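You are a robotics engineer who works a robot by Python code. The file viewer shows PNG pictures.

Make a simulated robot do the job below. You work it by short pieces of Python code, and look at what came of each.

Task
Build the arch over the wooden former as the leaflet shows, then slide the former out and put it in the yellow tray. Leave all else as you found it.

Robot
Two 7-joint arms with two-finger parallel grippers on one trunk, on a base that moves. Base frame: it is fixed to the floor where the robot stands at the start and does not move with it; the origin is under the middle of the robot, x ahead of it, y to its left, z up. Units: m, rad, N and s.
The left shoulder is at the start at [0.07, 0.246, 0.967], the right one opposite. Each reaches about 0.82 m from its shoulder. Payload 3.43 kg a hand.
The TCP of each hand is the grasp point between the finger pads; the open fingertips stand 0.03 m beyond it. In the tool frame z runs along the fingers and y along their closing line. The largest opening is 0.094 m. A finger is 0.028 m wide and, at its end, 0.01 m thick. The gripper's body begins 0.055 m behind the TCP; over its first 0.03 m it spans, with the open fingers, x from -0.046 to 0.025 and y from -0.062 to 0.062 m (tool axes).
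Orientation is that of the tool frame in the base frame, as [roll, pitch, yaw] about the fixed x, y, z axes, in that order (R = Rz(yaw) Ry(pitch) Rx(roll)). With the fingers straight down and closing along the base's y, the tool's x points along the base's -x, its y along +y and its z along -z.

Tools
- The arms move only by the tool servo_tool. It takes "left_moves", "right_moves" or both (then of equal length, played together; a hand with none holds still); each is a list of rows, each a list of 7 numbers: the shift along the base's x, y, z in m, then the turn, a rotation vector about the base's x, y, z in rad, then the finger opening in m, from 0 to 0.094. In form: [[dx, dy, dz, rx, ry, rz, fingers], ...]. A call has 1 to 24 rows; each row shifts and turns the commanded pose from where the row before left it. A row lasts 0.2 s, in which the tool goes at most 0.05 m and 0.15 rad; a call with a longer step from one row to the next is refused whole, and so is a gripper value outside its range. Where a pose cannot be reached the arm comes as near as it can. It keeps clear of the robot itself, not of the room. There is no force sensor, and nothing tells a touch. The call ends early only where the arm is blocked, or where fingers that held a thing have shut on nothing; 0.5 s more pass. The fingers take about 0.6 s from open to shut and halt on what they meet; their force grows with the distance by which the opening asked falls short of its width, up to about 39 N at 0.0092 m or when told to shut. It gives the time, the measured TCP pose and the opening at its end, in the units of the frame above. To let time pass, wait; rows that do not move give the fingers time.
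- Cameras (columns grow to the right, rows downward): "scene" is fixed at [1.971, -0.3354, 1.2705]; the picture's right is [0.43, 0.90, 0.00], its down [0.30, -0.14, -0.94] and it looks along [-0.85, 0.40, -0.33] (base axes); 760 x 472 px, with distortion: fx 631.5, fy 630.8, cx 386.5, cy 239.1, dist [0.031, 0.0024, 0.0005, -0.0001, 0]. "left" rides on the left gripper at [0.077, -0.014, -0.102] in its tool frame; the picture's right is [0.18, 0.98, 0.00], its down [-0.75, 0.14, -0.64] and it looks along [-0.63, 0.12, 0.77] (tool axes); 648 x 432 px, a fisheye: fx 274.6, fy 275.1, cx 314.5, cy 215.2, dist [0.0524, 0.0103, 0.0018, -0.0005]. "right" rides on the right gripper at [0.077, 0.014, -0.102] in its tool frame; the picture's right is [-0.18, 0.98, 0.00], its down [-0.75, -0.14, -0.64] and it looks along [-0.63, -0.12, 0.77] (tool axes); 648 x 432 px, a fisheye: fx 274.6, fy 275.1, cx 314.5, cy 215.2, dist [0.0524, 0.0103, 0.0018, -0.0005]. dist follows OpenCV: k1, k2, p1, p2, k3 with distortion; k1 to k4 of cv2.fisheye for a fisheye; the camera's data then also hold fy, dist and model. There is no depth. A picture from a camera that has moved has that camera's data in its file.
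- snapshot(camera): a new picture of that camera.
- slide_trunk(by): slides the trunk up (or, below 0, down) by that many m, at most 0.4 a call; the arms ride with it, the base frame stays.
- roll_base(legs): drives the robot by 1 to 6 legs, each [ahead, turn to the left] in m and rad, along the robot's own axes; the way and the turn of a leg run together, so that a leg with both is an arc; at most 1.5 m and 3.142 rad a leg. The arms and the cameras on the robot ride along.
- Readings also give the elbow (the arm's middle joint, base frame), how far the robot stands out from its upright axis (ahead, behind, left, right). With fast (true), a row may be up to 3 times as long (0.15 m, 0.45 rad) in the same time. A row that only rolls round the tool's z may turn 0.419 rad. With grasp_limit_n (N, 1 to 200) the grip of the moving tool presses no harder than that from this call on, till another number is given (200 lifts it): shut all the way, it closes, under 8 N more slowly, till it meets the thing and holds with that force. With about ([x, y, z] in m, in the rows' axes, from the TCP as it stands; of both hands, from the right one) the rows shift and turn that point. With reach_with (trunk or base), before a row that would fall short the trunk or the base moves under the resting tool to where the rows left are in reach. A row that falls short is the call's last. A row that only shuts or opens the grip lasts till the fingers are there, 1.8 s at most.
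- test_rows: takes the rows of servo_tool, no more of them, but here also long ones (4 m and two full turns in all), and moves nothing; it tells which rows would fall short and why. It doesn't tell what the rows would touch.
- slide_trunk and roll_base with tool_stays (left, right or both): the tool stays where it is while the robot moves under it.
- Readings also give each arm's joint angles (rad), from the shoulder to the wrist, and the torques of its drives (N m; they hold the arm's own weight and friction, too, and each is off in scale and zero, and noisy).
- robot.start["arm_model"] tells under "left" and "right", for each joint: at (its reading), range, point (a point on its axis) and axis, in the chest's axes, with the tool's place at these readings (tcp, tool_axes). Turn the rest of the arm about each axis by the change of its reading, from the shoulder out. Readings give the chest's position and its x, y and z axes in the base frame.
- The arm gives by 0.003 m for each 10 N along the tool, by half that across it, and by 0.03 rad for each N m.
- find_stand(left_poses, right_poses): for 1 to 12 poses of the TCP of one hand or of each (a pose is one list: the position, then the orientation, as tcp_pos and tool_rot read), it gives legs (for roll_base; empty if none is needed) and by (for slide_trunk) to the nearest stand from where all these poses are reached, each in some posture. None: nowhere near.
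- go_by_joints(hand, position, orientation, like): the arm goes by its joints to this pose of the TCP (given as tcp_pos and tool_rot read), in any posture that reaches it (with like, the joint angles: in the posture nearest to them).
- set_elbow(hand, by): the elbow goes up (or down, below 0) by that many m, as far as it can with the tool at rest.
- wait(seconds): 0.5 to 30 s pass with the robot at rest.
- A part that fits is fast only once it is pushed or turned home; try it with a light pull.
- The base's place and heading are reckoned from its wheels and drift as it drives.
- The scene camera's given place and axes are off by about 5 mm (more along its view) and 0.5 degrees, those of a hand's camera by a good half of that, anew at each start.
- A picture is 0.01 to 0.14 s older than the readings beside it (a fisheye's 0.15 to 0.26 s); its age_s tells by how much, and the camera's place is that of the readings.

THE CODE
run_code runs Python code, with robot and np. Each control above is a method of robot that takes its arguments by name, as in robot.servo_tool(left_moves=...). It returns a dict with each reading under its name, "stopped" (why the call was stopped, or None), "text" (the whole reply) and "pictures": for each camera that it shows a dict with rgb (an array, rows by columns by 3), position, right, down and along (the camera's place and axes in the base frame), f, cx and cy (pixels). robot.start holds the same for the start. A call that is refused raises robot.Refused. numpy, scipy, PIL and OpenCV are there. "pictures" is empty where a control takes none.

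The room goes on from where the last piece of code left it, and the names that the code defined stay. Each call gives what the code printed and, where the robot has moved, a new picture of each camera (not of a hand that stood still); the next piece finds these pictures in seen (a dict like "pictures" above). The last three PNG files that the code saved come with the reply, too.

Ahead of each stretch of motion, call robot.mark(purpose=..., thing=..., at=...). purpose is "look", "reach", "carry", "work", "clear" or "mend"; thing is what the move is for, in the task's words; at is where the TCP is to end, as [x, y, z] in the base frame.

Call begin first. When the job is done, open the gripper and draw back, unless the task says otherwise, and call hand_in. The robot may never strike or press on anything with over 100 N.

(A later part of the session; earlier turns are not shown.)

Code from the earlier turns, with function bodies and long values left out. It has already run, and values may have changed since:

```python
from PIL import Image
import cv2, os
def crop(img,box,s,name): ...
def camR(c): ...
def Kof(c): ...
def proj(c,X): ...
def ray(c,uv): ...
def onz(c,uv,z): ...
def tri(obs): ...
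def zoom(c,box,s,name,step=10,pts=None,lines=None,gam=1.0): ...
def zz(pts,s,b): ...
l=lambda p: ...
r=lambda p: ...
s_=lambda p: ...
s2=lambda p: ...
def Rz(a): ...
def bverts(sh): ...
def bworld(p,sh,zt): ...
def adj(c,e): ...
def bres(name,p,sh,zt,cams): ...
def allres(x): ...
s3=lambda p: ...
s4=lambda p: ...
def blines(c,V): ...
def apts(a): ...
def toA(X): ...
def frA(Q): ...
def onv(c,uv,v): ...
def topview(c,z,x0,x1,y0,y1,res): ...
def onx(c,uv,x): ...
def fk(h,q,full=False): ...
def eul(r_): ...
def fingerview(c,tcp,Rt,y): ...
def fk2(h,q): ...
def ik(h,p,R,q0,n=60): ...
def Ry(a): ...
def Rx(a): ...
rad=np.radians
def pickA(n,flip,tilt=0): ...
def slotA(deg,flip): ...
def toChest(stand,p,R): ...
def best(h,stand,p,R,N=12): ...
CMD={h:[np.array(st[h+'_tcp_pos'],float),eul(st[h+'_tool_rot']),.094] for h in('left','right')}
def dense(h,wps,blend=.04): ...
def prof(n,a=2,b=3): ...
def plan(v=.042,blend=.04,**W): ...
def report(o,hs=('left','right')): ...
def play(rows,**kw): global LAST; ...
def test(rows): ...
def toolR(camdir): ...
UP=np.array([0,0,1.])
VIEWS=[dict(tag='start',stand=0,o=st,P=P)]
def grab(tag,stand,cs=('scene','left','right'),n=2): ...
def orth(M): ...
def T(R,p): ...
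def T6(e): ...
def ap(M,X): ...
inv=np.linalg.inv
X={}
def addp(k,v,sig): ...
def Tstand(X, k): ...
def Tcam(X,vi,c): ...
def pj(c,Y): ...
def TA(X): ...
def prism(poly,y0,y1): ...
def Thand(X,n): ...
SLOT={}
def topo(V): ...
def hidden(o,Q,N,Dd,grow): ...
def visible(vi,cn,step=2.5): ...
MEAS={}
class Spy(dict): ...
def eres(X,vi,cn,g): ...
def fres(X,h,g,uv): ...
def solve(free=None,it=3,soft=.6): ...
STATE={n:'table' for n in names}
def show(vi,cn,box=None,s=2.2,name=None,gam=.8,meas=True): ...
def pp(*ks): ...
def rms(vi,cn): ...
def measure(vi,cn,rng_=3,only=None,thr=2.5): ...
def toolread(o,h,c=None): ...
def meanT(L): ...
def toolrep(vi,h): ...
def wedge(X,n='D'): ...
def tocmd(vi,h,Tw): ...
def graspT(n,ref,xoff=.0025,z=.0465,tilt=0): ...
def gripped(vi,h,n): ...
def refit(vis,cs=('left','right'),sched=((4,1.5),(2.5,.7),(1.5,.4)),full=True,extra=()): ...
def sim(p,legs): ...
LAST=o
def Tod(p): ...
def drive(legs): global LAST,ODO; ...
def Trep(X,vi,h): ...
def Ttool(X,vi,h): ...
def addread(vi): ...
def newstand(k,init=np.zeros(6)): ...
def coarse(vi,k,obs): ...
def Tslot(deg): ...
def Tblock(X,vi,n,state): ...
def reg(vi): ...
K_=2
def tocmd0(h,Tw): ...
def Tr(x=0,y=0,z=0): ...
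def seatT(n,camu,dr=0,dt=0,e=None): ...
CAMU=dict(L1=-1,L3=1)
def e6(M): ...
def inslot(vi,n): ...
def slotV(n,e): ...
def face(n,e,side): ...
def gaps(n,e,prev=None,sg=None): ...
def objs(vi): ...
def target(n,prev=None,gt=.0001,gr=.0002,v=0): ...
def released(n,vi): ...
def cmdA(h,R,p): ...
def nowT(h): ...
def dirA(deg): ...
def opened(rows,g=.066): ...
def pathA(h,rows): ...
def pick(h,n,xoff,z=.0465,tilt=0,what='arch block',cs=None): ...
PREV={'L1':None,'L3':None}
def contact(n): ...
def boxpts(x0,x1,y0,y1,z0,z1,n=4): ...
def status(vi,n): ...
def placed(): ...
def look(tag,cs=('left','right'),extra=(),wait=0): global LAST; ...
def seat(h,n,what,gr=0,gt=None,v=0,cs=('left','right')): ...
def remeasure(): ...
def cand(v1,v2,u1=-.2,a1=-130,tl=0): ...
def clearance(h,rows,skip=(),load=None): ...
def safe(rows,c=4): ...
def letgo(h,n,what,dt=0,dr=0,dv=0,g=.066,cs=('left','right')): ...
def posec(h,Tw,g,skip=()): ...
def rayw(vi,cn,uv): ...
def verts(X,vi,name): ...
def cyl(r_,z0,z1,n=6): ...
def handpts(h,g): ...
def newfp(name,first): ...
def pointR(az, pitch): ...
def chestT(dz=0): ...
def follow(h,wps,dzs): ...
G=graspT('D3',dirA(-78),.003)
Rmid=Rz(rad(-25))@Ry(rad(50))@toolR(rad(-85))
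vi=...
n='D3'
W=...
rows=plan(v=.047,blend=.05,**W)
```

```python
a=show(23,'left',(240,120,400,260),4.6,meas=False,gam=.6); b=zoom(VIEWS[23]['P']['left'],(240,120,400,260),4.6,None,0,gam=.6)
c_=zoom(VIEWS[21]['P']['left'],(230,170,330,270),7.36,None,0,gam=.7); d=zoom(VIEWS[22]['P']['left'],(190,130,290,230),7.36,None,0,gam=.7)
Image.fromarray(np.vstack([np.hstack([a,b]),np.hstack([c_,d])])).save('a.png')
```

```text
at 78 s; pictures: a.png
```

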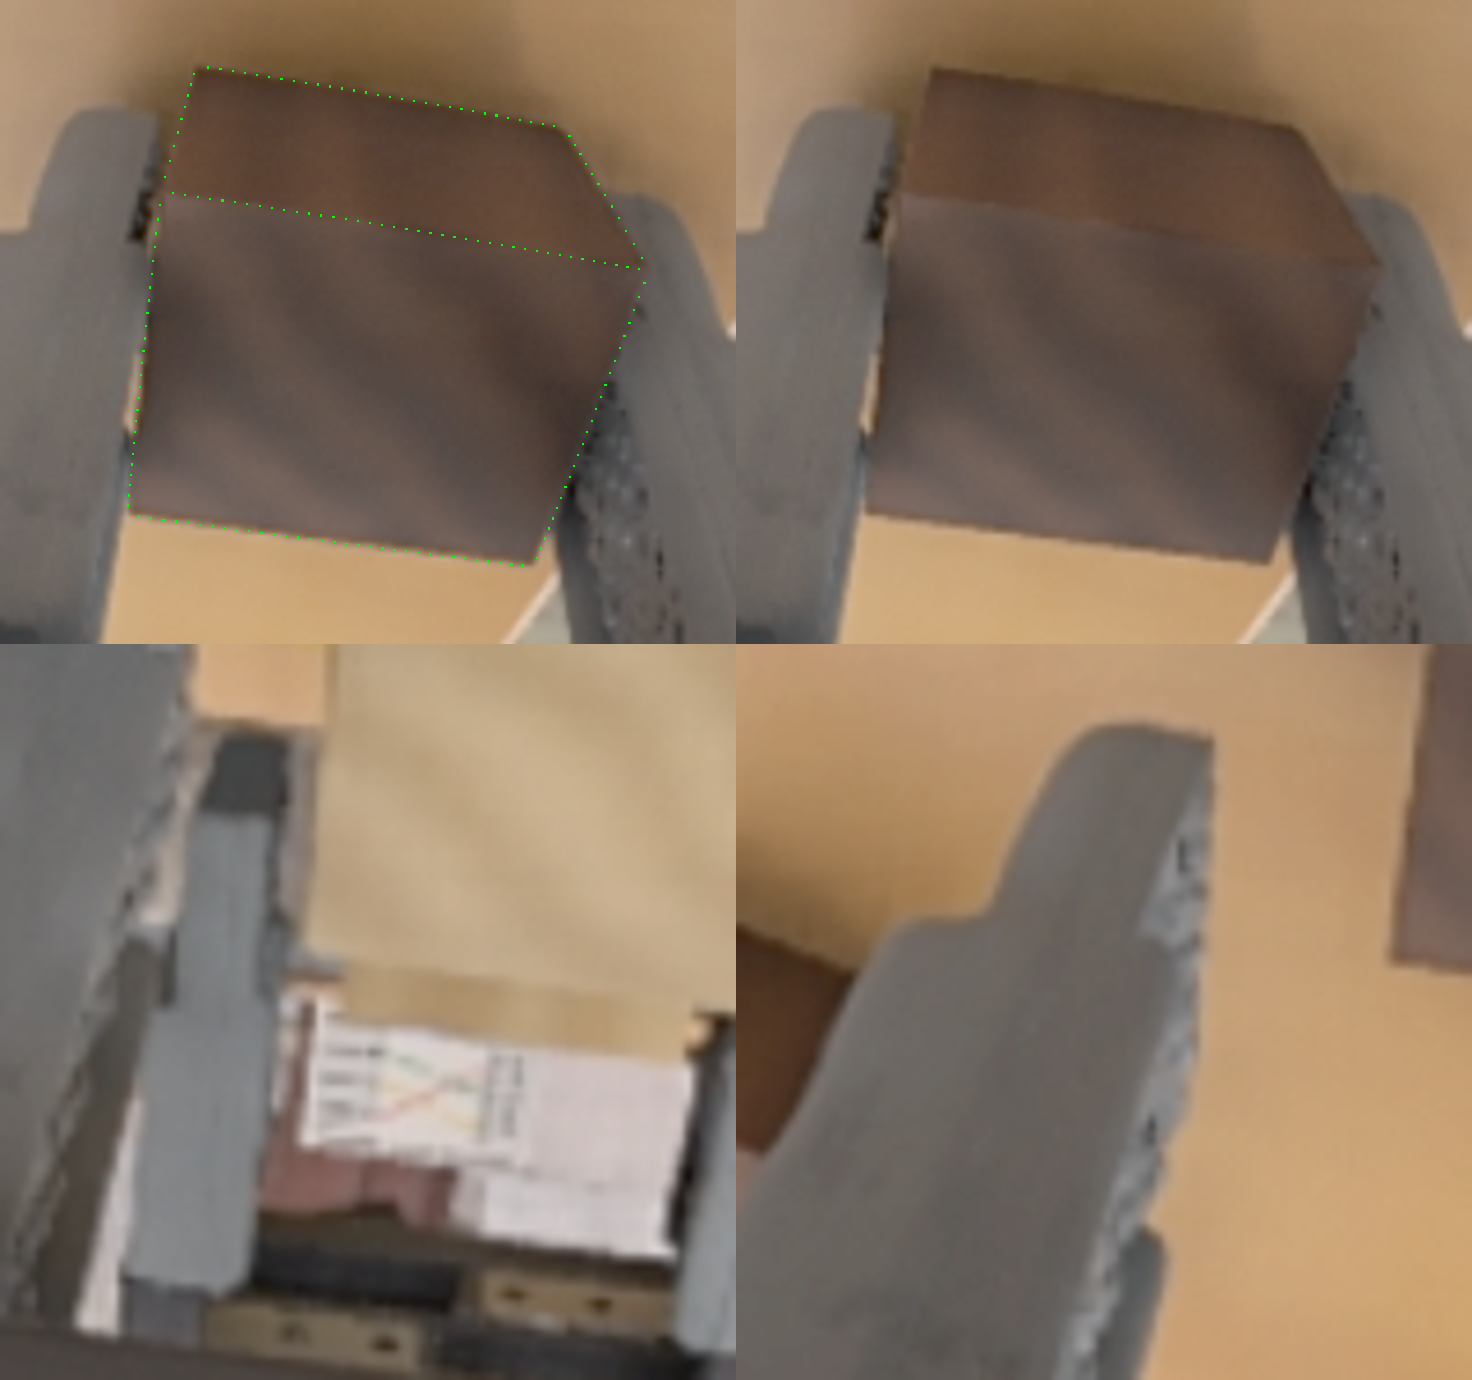

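```python
W['left'][-1]=(*tocmd0('left',seatT(n,-1,.009,.005)),0); W['left'][-2]=(*tocmd0('left',seatT(n,-1,.062,.014)),0)
rows=plan(v=.047,blend=.05,**W)
if safe(rows):
    robot.mark(purpose='carry',thing='dark arch block',at=tocmd0('left',seatT(n,-1))[0].tolist())
    o=play(rows); vi=look('preplaceD3',wait=.5); placed(); status(vi,n); pp('hD3','fs','fp2')
    show(vi,'left',(140,0,520,280),3.8,name='a.png',gam=.6);show(vi,'right',(140,0,520,280),3.8,name='b.png',gam=.7)
```

```text
20 rows: every row is in reach
left clearance D4:37 D4:37 D4:42 D4:51 D4:58 D4:63 D4:67 ab-:72 ab-:60 ab-:59 ab-:63 L2:58 L1:51 L1:44 D2:42 D2:33 L2:20 L2:14 L2:10 L2:6
right clearance D1:65 D1:64 D1:62 D1:61 D1:59 D1:57 D1:54 L4:51 L3:49 L3:46 L3:41 L3:40 L3:40 L3:40 L3:41 L3:43 L3:44 ab+:41 ab+:40 ab+:41
left [0.8363, 0.1547, 0.9397] err mm [1.1 0.2 3.5] deg [ 0.23 -0.09  0.36] gap 0.0487 q [2.232, 1.396, 1.089, 2.201, -0.764, -1.663, 0.07] elb [0.5675, -0.1149, 1.095]
right [1.0214, 0.0886, 0.8898] err mm [-0.9  1.8 -3.4] deg [ 0.32 -0.11 -0.2 ] gap 0.0721 q [0.003, 0.443, 2.367, 2.365, -2.307, -0.658, 3.03] elb [1.441, -0.1799, 0.7839]
t 82.6 stopped None chest [1.0888, -0.2644, 1.0571]
left [0.8362, 0.1546, 0.9398] err mm [1.  0.1 3.6] deg [ 0.23 -0.09  0.36] gap 0.0487 q [2.232, 1.396, 1.089, 2.203, -0.764, -1.663, 0.072] elb [0.5675, -0.1149, 1.095]
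t 83.1 stopped None chest [1.0887, -0.2645, 1.0571]
24 left {'D2': (33, 0.16), 'D3': (142, 0.3), 'L2': (106, 0.15), 'L4': (35, 0.18), 'plate': (38, 0.16)}
24 right {'D1': (79, 0.14), 'D2': (24, 0.2), 'D3': (56, 0.28), 'K': (7, 0.11), 'L1': (24, 0.17), 'L2': (24, 0.14), 'L3': (27, 0.04), 'L4': (95, 0.09), 'plate': (15, 0.06), 'ab-': (54, 0.16), 'ab+': (51, 0.2), 'former': (74, 0.27)}
L1 -64 [ 0.43 -0.44 -1.64 -0.98  0.72  0.55] sd [0.08 0.05 0.1 ] gaps [array([0.3 , 0.35, 0.32, 0.27]), array([-1.12, -1.16])]
L3 64 [-0.46 -0.04 -1.16  1.38 -0.11 -1.52] sd [0.08 0.06 0.09] gaps [array([0.43, 0.46, 0.4 , 0.37]), array([-0.  ,  0.05])]
D2 -48 [ 0.39 -0.44 -1.49  2.32 -5.05  0.19] sd [0.08 0.05 0.11] gaps [array([0.22, 0.01, 0.03, 0.24]), array([-0.86, -0.76])]
D1 48 [-0.34  0.67 -1.08  2.29  4.2  -2.05] sd [0.07 0.06 0.11] gaps [array([0.23, 0.08, 0.08, 0.23]), array([0.13, 0.22])]
L2 -32 [ 0.47 -0.96 -1.51 -1.13 -1.34  2.96] sd [0.11 0.07 0.11] gaps [array([0.24, 0.43, 0.31, 0.13]), array([-0.62, -0.67])]
L4 32 [-0.21  0.71 -1.2  -0.19  2.63 -0.39] sd [0.09 0.09 0.12] gaps [array([0.07, 0.17, 0.26, 0.16]), array([0.07, 0.07])]
D3 in slot [ 6.76 -1.2  10.5   1.89 -0.94  0.31] gaps [array([8.03, 8.08, 8.2 , 8.16]), array([11.48, 11.56])]
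hD3 [-1.98 -0.11  4.88 -0.29 -0.97  1.27] +- [0.15 0.09 0.21 1.97 2.24 1.99]
fs [99.41 33.04 19.82 95.5 ] +- [0.12 0.14 0.03 5.  ]
fp2 [-0.39  0.14  1.39] +- [0.14 0.06 0.93]
at 83 s; pictures: scene, right, left, a.png, b.png
```

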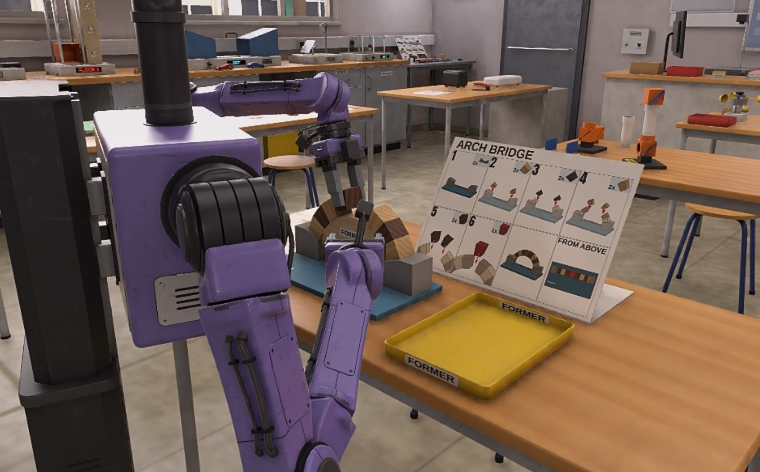

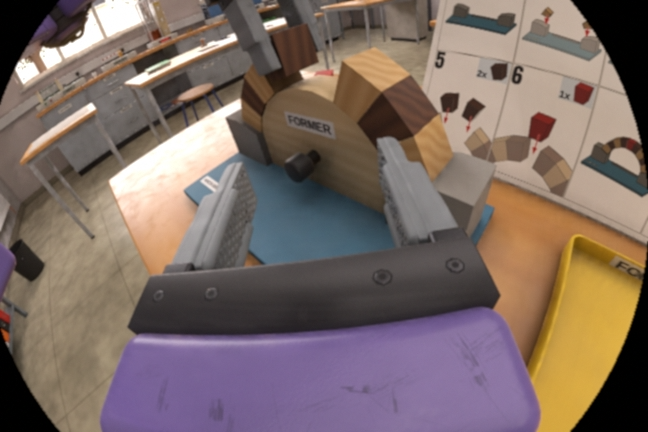

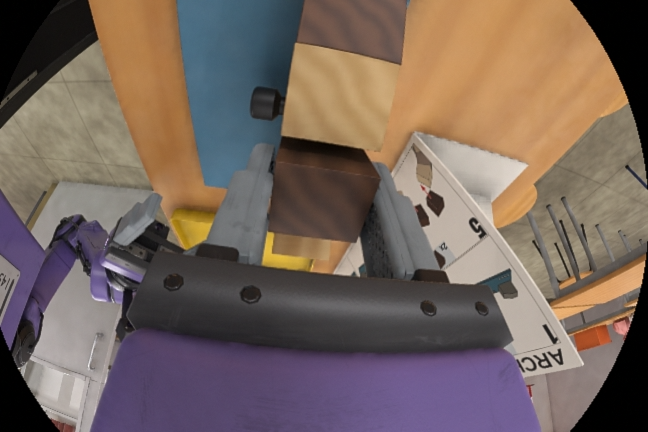

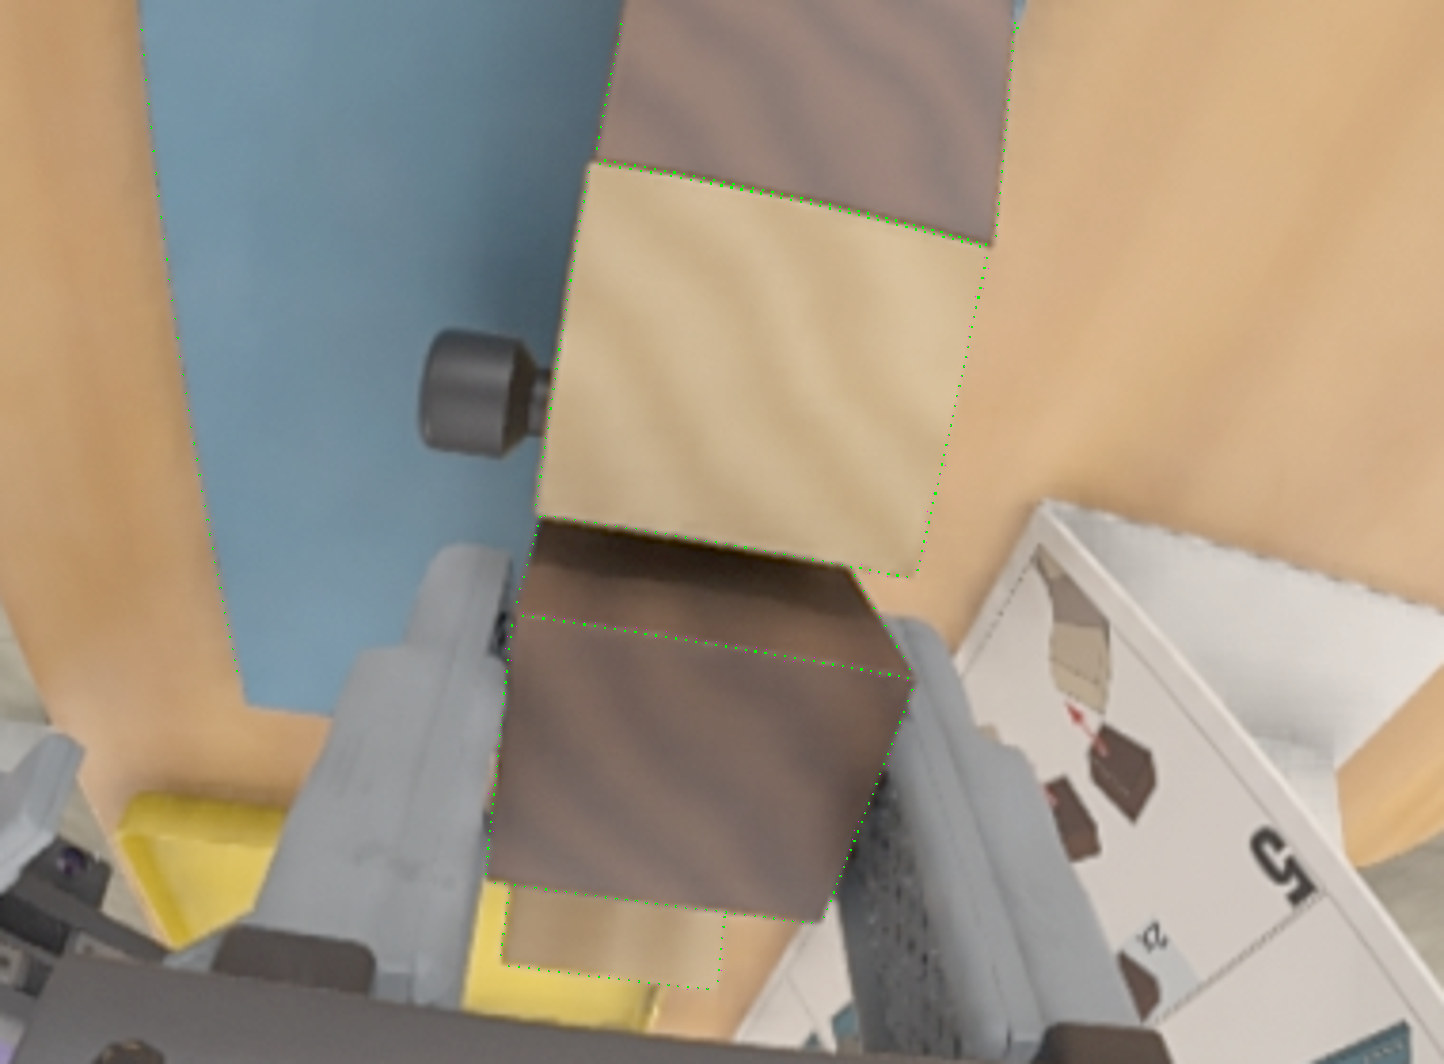

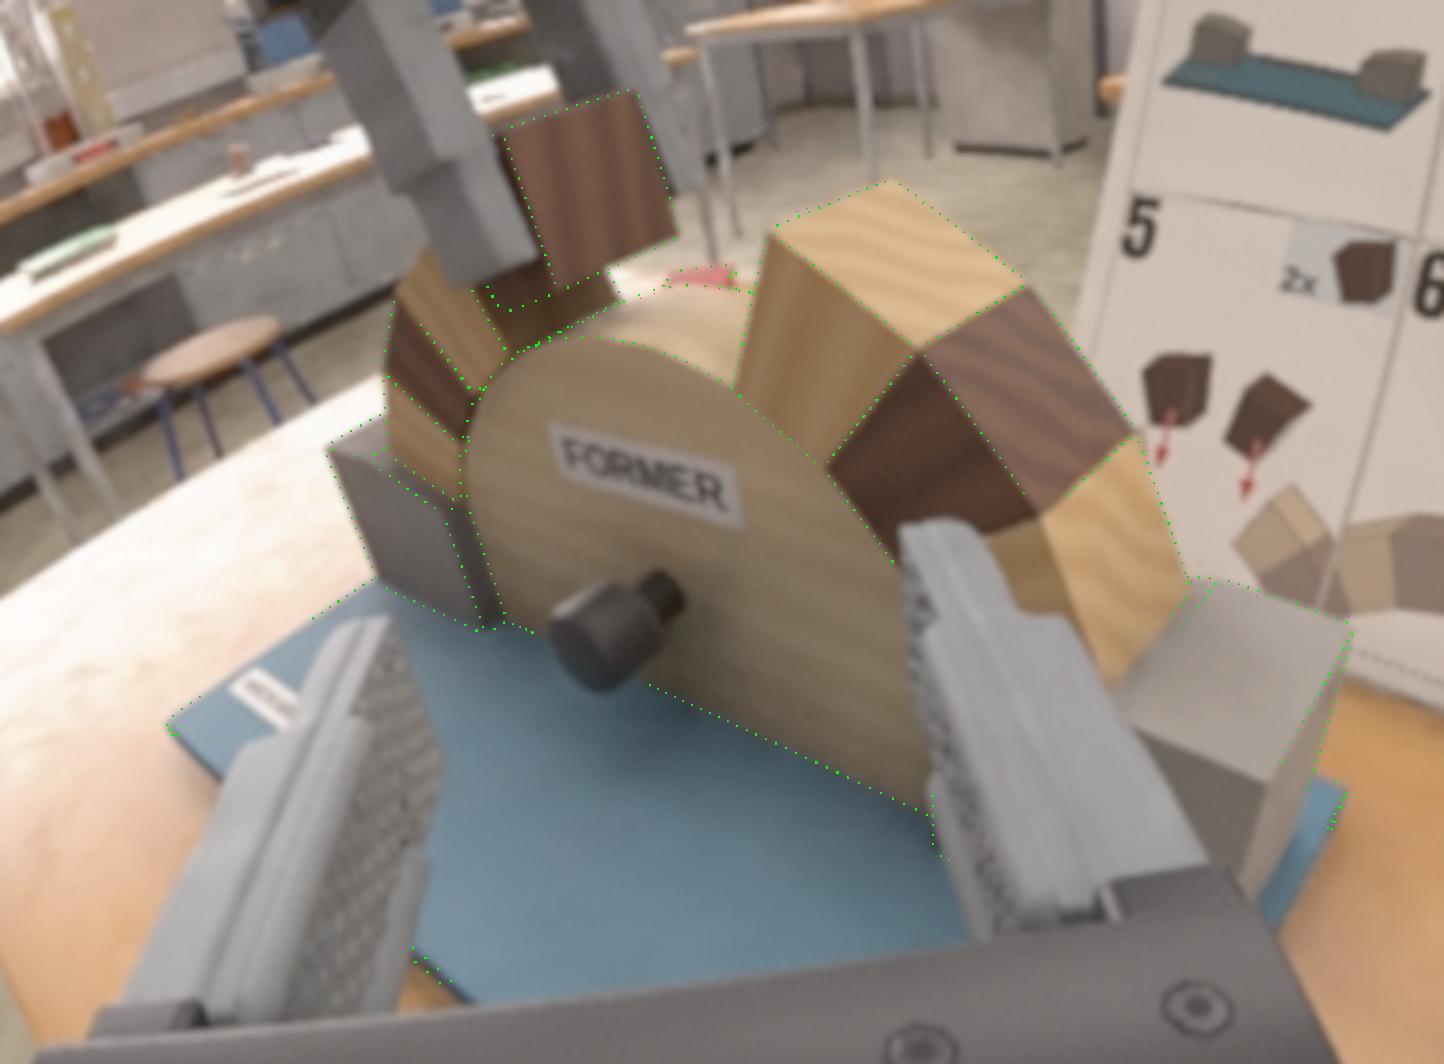

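```python
vi=seat('left','D3','dark arch block',gr=-.0001,gt=.0003,v=-.0006)
show(vi,'left',(140,0,520,280),3.8,name='a.png',gam=.6);show(vi,'right',(220,0,440,160),6,name='b.png',gam=.7)
```

```text
target [ 0.5339 -0.6    -1.1257  0.     -2.0449  0.    ]
left [0.8332, 0.1547, 0.9282] err mm [0.8 0.5 4.9] deg [0.36 0.02 0.54] gap 0.0487 q [2.213, 1.412, 1.072, 2.21, -0.808, -1.632, 0.047] elb [0.5659, -0.1169, 1.0891]
t 84.4 stopped None chest [1.0891, -0.2645, 1.0576]
left [0.8333, 0.1545, 0.9281] err mm [0.9 0.3 4.8] deg [ 0.5  -0.05  0.52] gap 0.0487 q [2.213, 1.412, 1.07, 2.211, -0.81, -1.634, 0.049] elb [0.5659, -0.1169, 1.0891]
t 84.9 stopped None chest [1.089, -0.2644, 1.0576]
25 left {'D2': (47, 0.1), 'D3': (106, 0.28), 'L2': (97, 0.16), 'L4': (22, 0.24), 'plate': (39, 0.1), 'ab+': (12, 0.34)}
25 right {'D1': (79, 0.14), 'D2': (19, 0.19), 'D3': (52, 0.29), 'K': (4, 0.07), 'L1': (24, 0.22), 'L2': (4, 0.15), 'L3': (27, 0.12), 'L4': (94, 0.09), 'plate': (15, 0.05), 'ab-': (54, 0.2), 'ab+': (53, 0.16), 'former': (63, 0.27)}
L1 -64 [ 0.39 -0.47 -1.58 -2.63  0.06  0.83] sd [0.08 0.05 0.1 ] gaps [array([0.31, 0.37, 0.32, 0.26]), array([-1.01, -1.12])]
L3 64 [-0.44 -0.02 -1.19  1.48 -0.75 -1.39] sd [0.08 0.06 0.09] gaps [array([0.4 , 0.49, 0.44, 0.35]), array([0.04, 0.1 ])]
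D2 -48 [ 0.34 -0.44 -1.5   0.56 -4.42 -0.13] sd [0.07 0.05 0.1 ] gaps [array([0.17, 0.  , 0.03, 0.2 ]), array([-0.79, -0.77])]
D1 48 [-0.35  0.67 -1.11  1.44  4.06 -1.87] sd [0.07 0.06 0.1 ] gaps [array([0.26, 0.08, 0.07, 0.25]), array([0.2 , 0.26])]
L2 -32 [ 0.41 -0.99 -1.5  -0.79 -0.86  2.38] sd [0.1  0.06 0.11] gaps [array([0.22, 0.39, 0.28, 0.11]), array([-0.56, -0.59])]
L4 32 [-0.22  0.76 -1.22  0.73  2.44 -0.2 ] sd [0.09 0.08 0.11] gaps [array([0.06, 0.15, 0.23, 0.15]), array([0.12, 0.15])]
D3 in slot [ 0.59 -0.18 -1.47  4.32 -4.13 -0.26] gaps [array([0.33, 0.22, 0.36, 0.47]), array([-0.46, -0.29])]
v24left [-1.56 -1.14 -1.32 -1.81 -0.84 -0.13] +- [0.2  0.18 0.19 1.22 1.54 1.15]
v25left [-1.7  -0.78 -0.99 -5.66 -0.33 -0.83] +- [0.2  0.17 0.19 1.19 1.26 1.12]
at 85 s; pictures: scene, left, a.png, b.png
```

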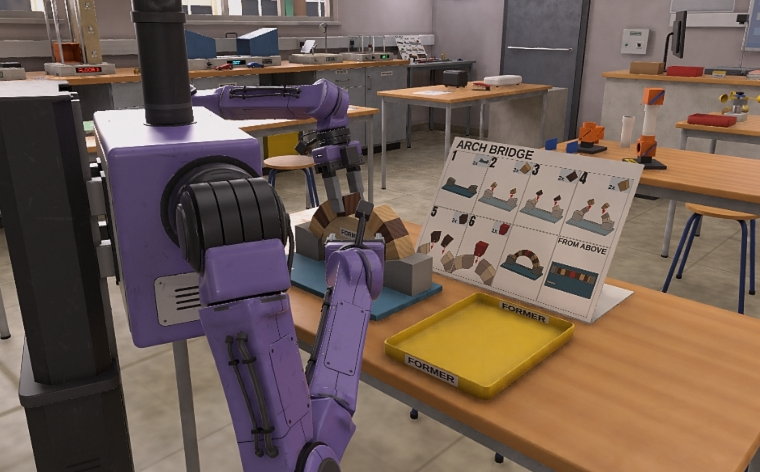

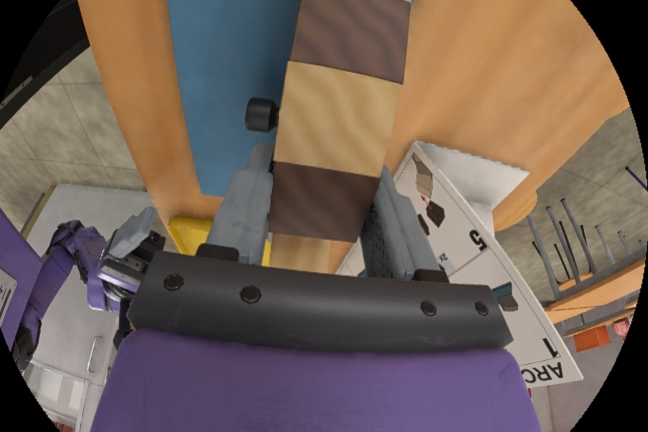

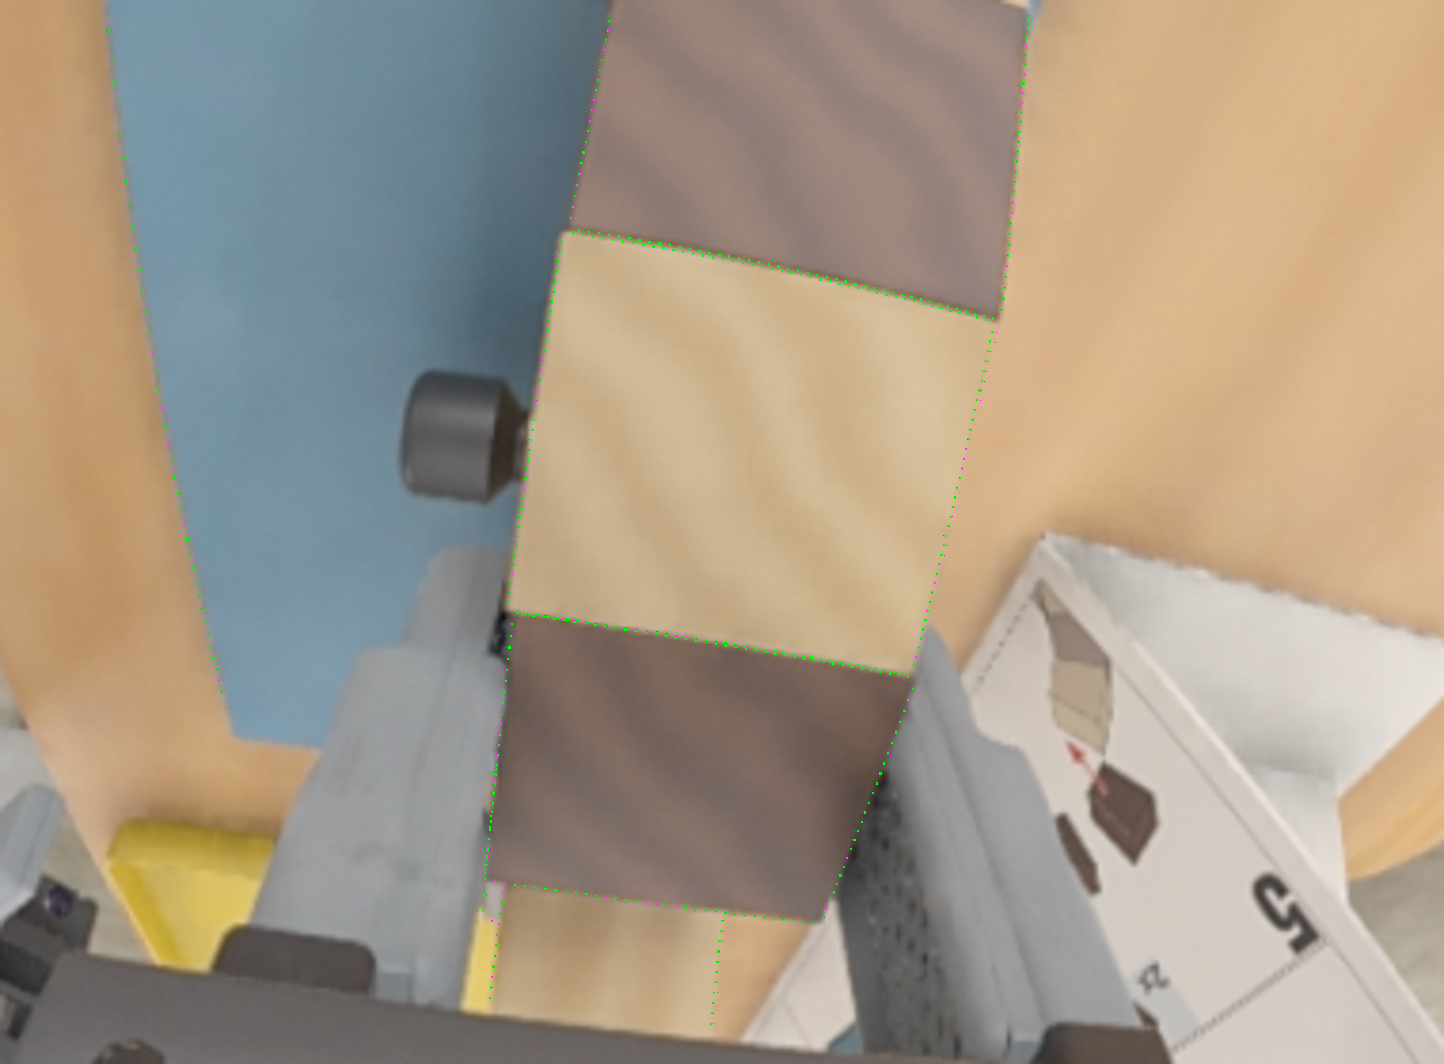

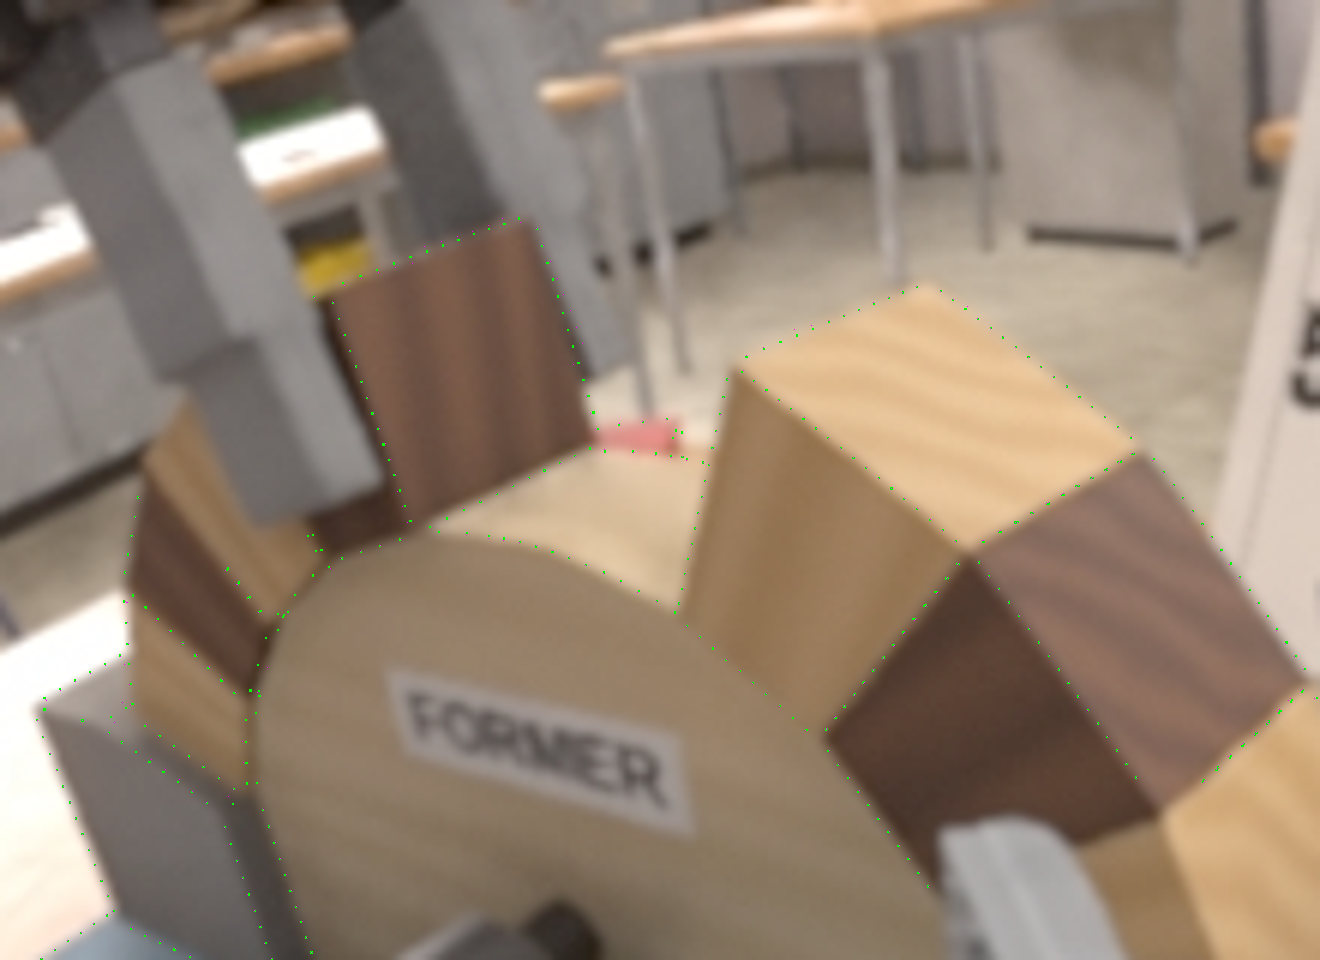

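```python
vi=letgo('left','D3','dark arch block',g=.07)
G=graspT('D4',dirA(-96),-.003,.049)
rows=plan(v=.047,blend=.05,left=[(*tocmd0('left',seatT('D3',-1,.072,0)),.07),(*tocmd0('left',Tr(0,0,.1)@G),.07),(*tocmd0('left',Tr(0,0,.038)@G),.068)])
if safe(rows):
    robot.mark(purpose='reach',thing='dark arch block',at=tocmd0('left',G)[0].tolist())
    o=play(rows); vi=look('preD4',wait=.5); placed(); print(posec('left',G,.064))
    show(vi,'right',(220,0,440,160),6,name='b.png',gam=.7)
```

```text
left [0.8335, 0.1537, 0.9264] err mm [ 1.1 -0.5  3.1] deg [ 0.5  -0.05  0.57] gap 0.0698 q [2.211, 1.412, 1.07, 2.211, -0.813, -1.63, 0.047] elb [0.5659, -0.1169, 1.0891]
t 85.5 stopped None chest [1.0886, -0.2644, 1.0575]
26 left {'D2': (50, 0.13), 'D3': (124, 0.17), 'L2': (114, 0.17), 'L4': (21, 0.14), 'plate': (37, 0.14), 'ab+': (3, 0.19)}
26 right {'D1': (80, 0.11), 'D2': (12, 0.21), 'D3': (56, 0.23), 'K': (4, 0.05), 'L1': (22, 0.16), 'L2': (3, 0.04), 'L3': (27, 0.14), 'L4': (95, 0.08), 'plate': (15, 0.06), 'ab-': (54, 0.11), 'ab+': (51, 0.15), 'former': (63, 0.27)}
L1 -64 [ 0.36 -0.49 -1.54 -3.85 -0.37  1.01] sd [0.08 0.05 0.1 ] gaps [array([0.32, 0.38, 0.32, 0.26]), array([-0.93, -1.08])]
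L3 64 [-0.41 -0.02 -1.2   1.83 -1.46 -1.41] sd [0.08 0.06 0.09] gaps [array([0.38, 0.52, 0.47, 0.33]), array([0.09, 0.16])]
D2 -48 [ 0.31 -0.48 -1.5  -2.97 -3.68 -0.66] sd [0.07 0.05 0.1 ] gaps [array([0.13, 0.01, 0.04, 0.16]), array([-0.69, -0.81])]
D1 48 [-0.34  0.66 -1.12  0.67  3.92 -1.85] sd [0.07 0.05 0.1 ] gaps [array([0.27, 0.07, 0.06, 0.27]), array([0.28, 0.3 ])]
L2 -32 [ 0.33 -1.   -1.49 -0.24 -1.54  2.23] sd [0.09 0.06 0.1 ] gaps [array([0.2 , 0.31, 0.16, 0.05]), array([-0.52, -0.53])]
L4 32 [-0.22  0.76 -1.23  0.75  2.41  0.23] sd [0.08 0.07 0.1 ] gaps [array([0.04, 0.12, 0.22, 0.14]), array([0.19, 0.22])]
D3 -16 [ 0.39 -0.28 -1.57  7.58 -5.35  4.37] sd [0.12 0.09 0.12] gaps [array([0.29, 0.15, 0.1 , 0.24]), array([-0.57, -0.27])]
16 rows: every row is in reach
left clearance L2:11 L2:11 L2:18 L2:32 D2:33 D2:32 D3:40 L1:46 L2:60 ab-:73 ab-:90 D4:86 D4:76 D4:51 D4:27 D4:16
left [0.4918, 0.2631, 0.8458] err mm [ 0.5 -0.3  1.7] deg [-0.05  0.37  0.18] gap 0.0698 q [1.944, 1.176, 0.911, 1.012, -0.78, -1.663, 0.52] elb [0.5894, -0.052, 1.0846]
t 89.2 stopped None chest [1.0889, -0.2653, 1.0579]
left [0.4917, 0.2631, 0.8457] err mm [ 0.4 -0.3  1.6] deg [-0.05  0.37  0.46] gap 0.0698 q [1.946, 1.176, 0.909, 1.012, -0.78, -1.662, 0.525] elb [0.5894, -0.052, 1.0846]
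t 89.7 stopped None chest [1.0889, -0.2653, 1.0579]
27 left {'D4': (128, 0.14), 'K': (26, 0.07)}
27 right {'D1': (79, 0.09), 'D2': (26, 0.23), 'D3': (71, 0.2), 'K': (4, 0.09), 'L1': (23, 0.13), 'L2': (31, 0.23), 'L3': (27, 0.13), 'L4': (96, 0.07), 'plate': (15, 0.06), 'ab-': (54, 0.14), 'ab+': (52, 0.15), 'former': (63, 0.22)}
L1 -64 [ 0.34 -0.5  -1.47 -4.22 -1.19  1.13] sd [0.07 0.04 0.09] gaps [array([0.34, 0.38, 0.3 , 0.26]), array([-0.85, -1.02])]
L3 64 [-0.38 -0.01 -1.16  2.27 -1.86 -1.44] sd [0.08 0.06 0.09] gaps [array([0.35, 0.53, 0.48, 0.3 ]), array([0.14, 0.23])]
D2 -48 [ 0.27 -0.48 -1.46 -3.93 -3.64 -0.99] sd [0.07 0.04 0.1 ] gaps [array([0.08, 0.  , 0.05, 0.13]), array([-0.61, -0.77])]
D1 48 [-0.32  0.65 -1.08 -0.12  3.67 -1.84] sd [0.07 0.05 0.09] gaps [array([0.27, 0.06, 0.06, 0.27]), array([0.36, 0.36])]
L2 -32 [ 0.27 -0.96 -1.51  1.25 -0.6   2.94] sd [0.08 0.06 0.1 ] gaps [array([ 0.17,  0.32,  0.13, -0.02]), array([-0.53, -0.48])]
L4 32 [-0.2   0.77 -1.21  0.88  2.18  0.34] sd [0.08 0.07 0.1 ] gaps [array([0.02, 0.11, 0.21, 0.12]), array([0.25, 0.28])]
D3 -16 [ 0.33 -0.27 -1.64  7.37 -3.11  5.15] sd [0.11 0.08 0.11] gaps [array([0.22, 0.14, 0.1 , 0.18]), array([-0.59, -0.3 ])]
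[(10, 'D4'), (17, 'K'), (120, 'ab-')]
at 90 s; pictures: scene, left, b.png
```

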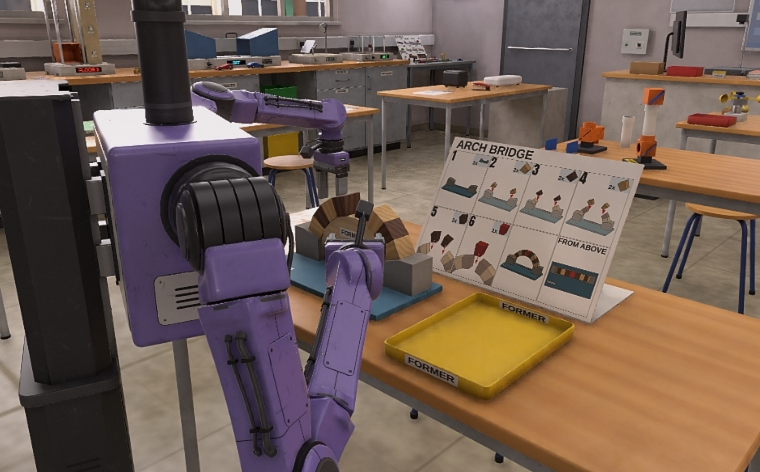

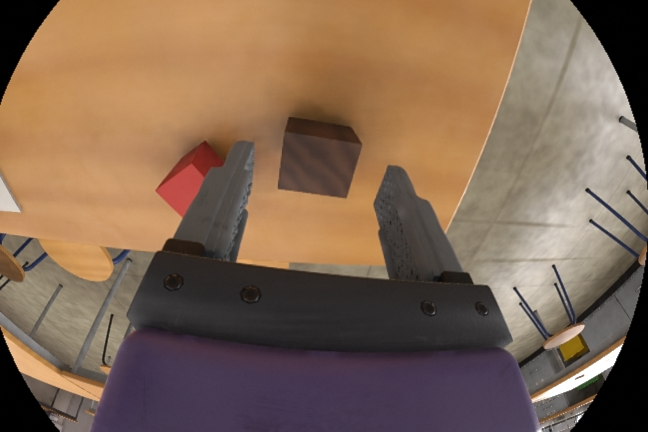

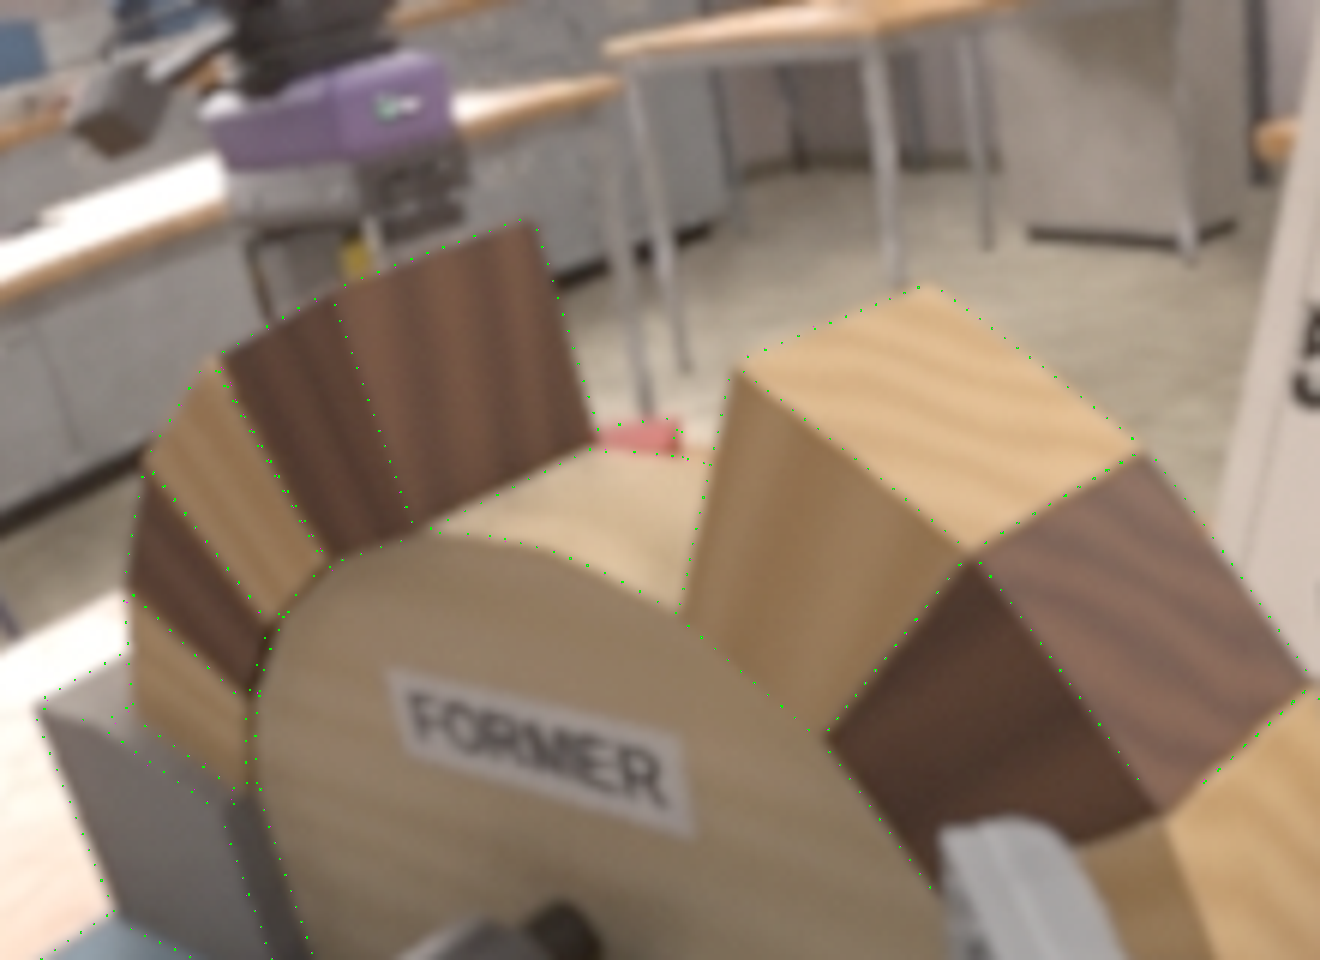

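```python
for i in(9,11,12,14,15,25,26): MEAS.pop((i,'right'),None)
o=pick('left','D4',-.003,z=.049,what='dark arch block')
n='D4'; SLOT[n]=16; CAMU[n]=-1; PREV[n]='L4'
rows=plan(v=.047,blend=.05,left=[(CMD['left'][0]+.08*UP,CMD['left'][1],0),(*tocmd0('left',Tr(*(dirA(90)*.06))@seatT(n,-1,.055,.07)),0),(*tocmd0('left',seatT(n,-1,.062,.012)),0),(*tocmd0('left',seatT(n,-1,.007,.005)),0)])
if .043<o['left_finger_gap']<.05 and safe(rows):
    robot.mark(purpose='carry',thing='dark arch block',at=tocmd0('left',seatT(n,-1))[0].tolist())
    o=play(rows); vi=look('preplaceD4',wait=.5); placed(); status(vi,n); pp('hD4','fs','fp2')
    show(vi,'left',(140,0,520,280),3.8,name='a.png',gam=.6);show(vi,'right',(220,0,440,160),6,name='b.png',gam=.7)
```

```text
delta [-0.001   0.001  -0.0368]
left [0.4917, 0.2645, 0.8099] err mm [1.4 0.1 2.6] deg [-0.15  0.35  0.39] gap 0.0442 q [1.862, 1.15, 0.887, 0.983, -0.775, -1.548, 0.468] elb [0.594, -0.0446, 1.0791]
t 92.5 stopped None chest [1.089, -0.2653, 1.0579]
28 left {'D4': (139, 0.21), 'K': (70, 0.13)}
hD4 [ 2.35 -0.25 -3.93  2.11 -1.39  0.88] +- [0.19 0.1  0.26 2.49 2.76 2.55]
18 rows: every row is in reach
left clearance K:21 K:27 K:31 K:44 K:57 K:67 K:78 L1:77 L1:60 D2:49 D2:37 L2:29 D3:23 D3:17 D3:20 L4:15 L4:9 L4:6
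left [0.9018, 0.1799, 0.9463] err mm [0.6 1.5 3.5] deg [0.44 0.11 0.36] gap 0.0442 q [2.18, 0.735, 1.089, 1.927, -0.527, -2.046, 0.525] elb [0.6731, 0.0127, 1.1816]
t 96.6 stopped None chest [1.0901, -0.2637, 1.0569]
left [0.9018, 0.1798, 0.9464] err mm [0.6 1.4 3.6] deg [0.46 0.05 0.36] gap 0.0442 q [2.18, 0.735, 1.089, 1.927, -0.525, -2.047, 0.525] elb [0.6731, 0.0127, 1.1816]
t 97.1 stopped None chest [1.0901, -0.2637, 1.0569]
29 left {'D1': (48, 0.24), 'D3': (155, 0.18), 'D4': (137, 0.17), 'L2': (37, 0.12), 'L3': (21, 0.08), 'L4': (40, 0.2), 'plate': (51, 0.18), 'ab+': (3, 0.49), 'former': (32, 0.23)}
29 right {'D1': (79, 0.11), 'D2': (26, 0.24), 'D3': (35, 0.32), 'D4': (52, 0.25), 'L1': (22, 0.17), 'L2': (30, 0.07), 'L3': (27, 0.11), 'L4': (95, 0.09), 'plate': (15, 0.05), 'ab-': (55, 0.13), 'ab+': (52, 0.17), 'former': (56, 0.27)}
L1 -64 [ 0.33 -0.48 -1.48 -3.3   0.19  0.69] sd [0.08 0.05 0.1 ] gaps [array([0.29, 0.35, 0.3 , 0.24]), array([-0.83, -0.96])]
L3 64 [-0.38 -0.06 -1.12  1.56 -2.7  -1.78] sd [0.08 0.06 0.09] gaps [array([0.35, 0.51, 0.44, 0.28]), array([0.01, 0.07])]
D2 -48 [ 0.31 -0.47 -1.49 -3.34 -3.42 -1.01] sd [0.07 0.05 0.1 ] gaps [array([0.1 , 0.01, 0.04, 0.13]), array([-0.64, -0.77])]
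D1 48 [-0.31  0.63 -1.09  0.28  1.76 -2.26] sd [0.07 0.05 0.09] gaps [array([0.21, 0.08, 0.07, 0.19]), array([0.17, 0.18])]
L2 -32 [ 0.36 -0.99 -1.58  0.49 -0.24  2.01] sd [0.08 0.05 0.1 ] gaps [array([ 0.13,  0.33,  0.18, -0.02]), array([-0.61, -0.59])]
L4 32 [-0.25  0.74 -1.23  0.34  1.41  0.17] sd [0.08 0.07 0.1 ] gaps [array([0.04, 0.12, 0.23, 0.15]), array([0.08, 0.09])]
D3 -16 [ 0.42 -0.26 -1.58  3.21 -5.7   1.82] sd [0.08 0.07 0.11] gaps [array([0.19, 0.03, 0.06, 0.22]), array([-0.52, -0.39])]
D4 in slot [-4.53 -0.51  6.97  0.52  4.48 -0.48] gaps [array([5.63, 5.56, 5.54, 5.61]), array([8.25, 8.27])]
hD4 [ 2.45 -0.21 -3.9   1.65  1.99  1.63] +- [0.14 0.09 0.2  2.   1.97 1.92]
fs [99.42 32.94 19.83 95.5 ] +- [0.12 0.13 0.03 5.  ]
fp2 [-0.32  0.08  1.12] +- [0.13 0.05 0.92]
at 97 s; pictures: scene, left, a.png, b.png
```

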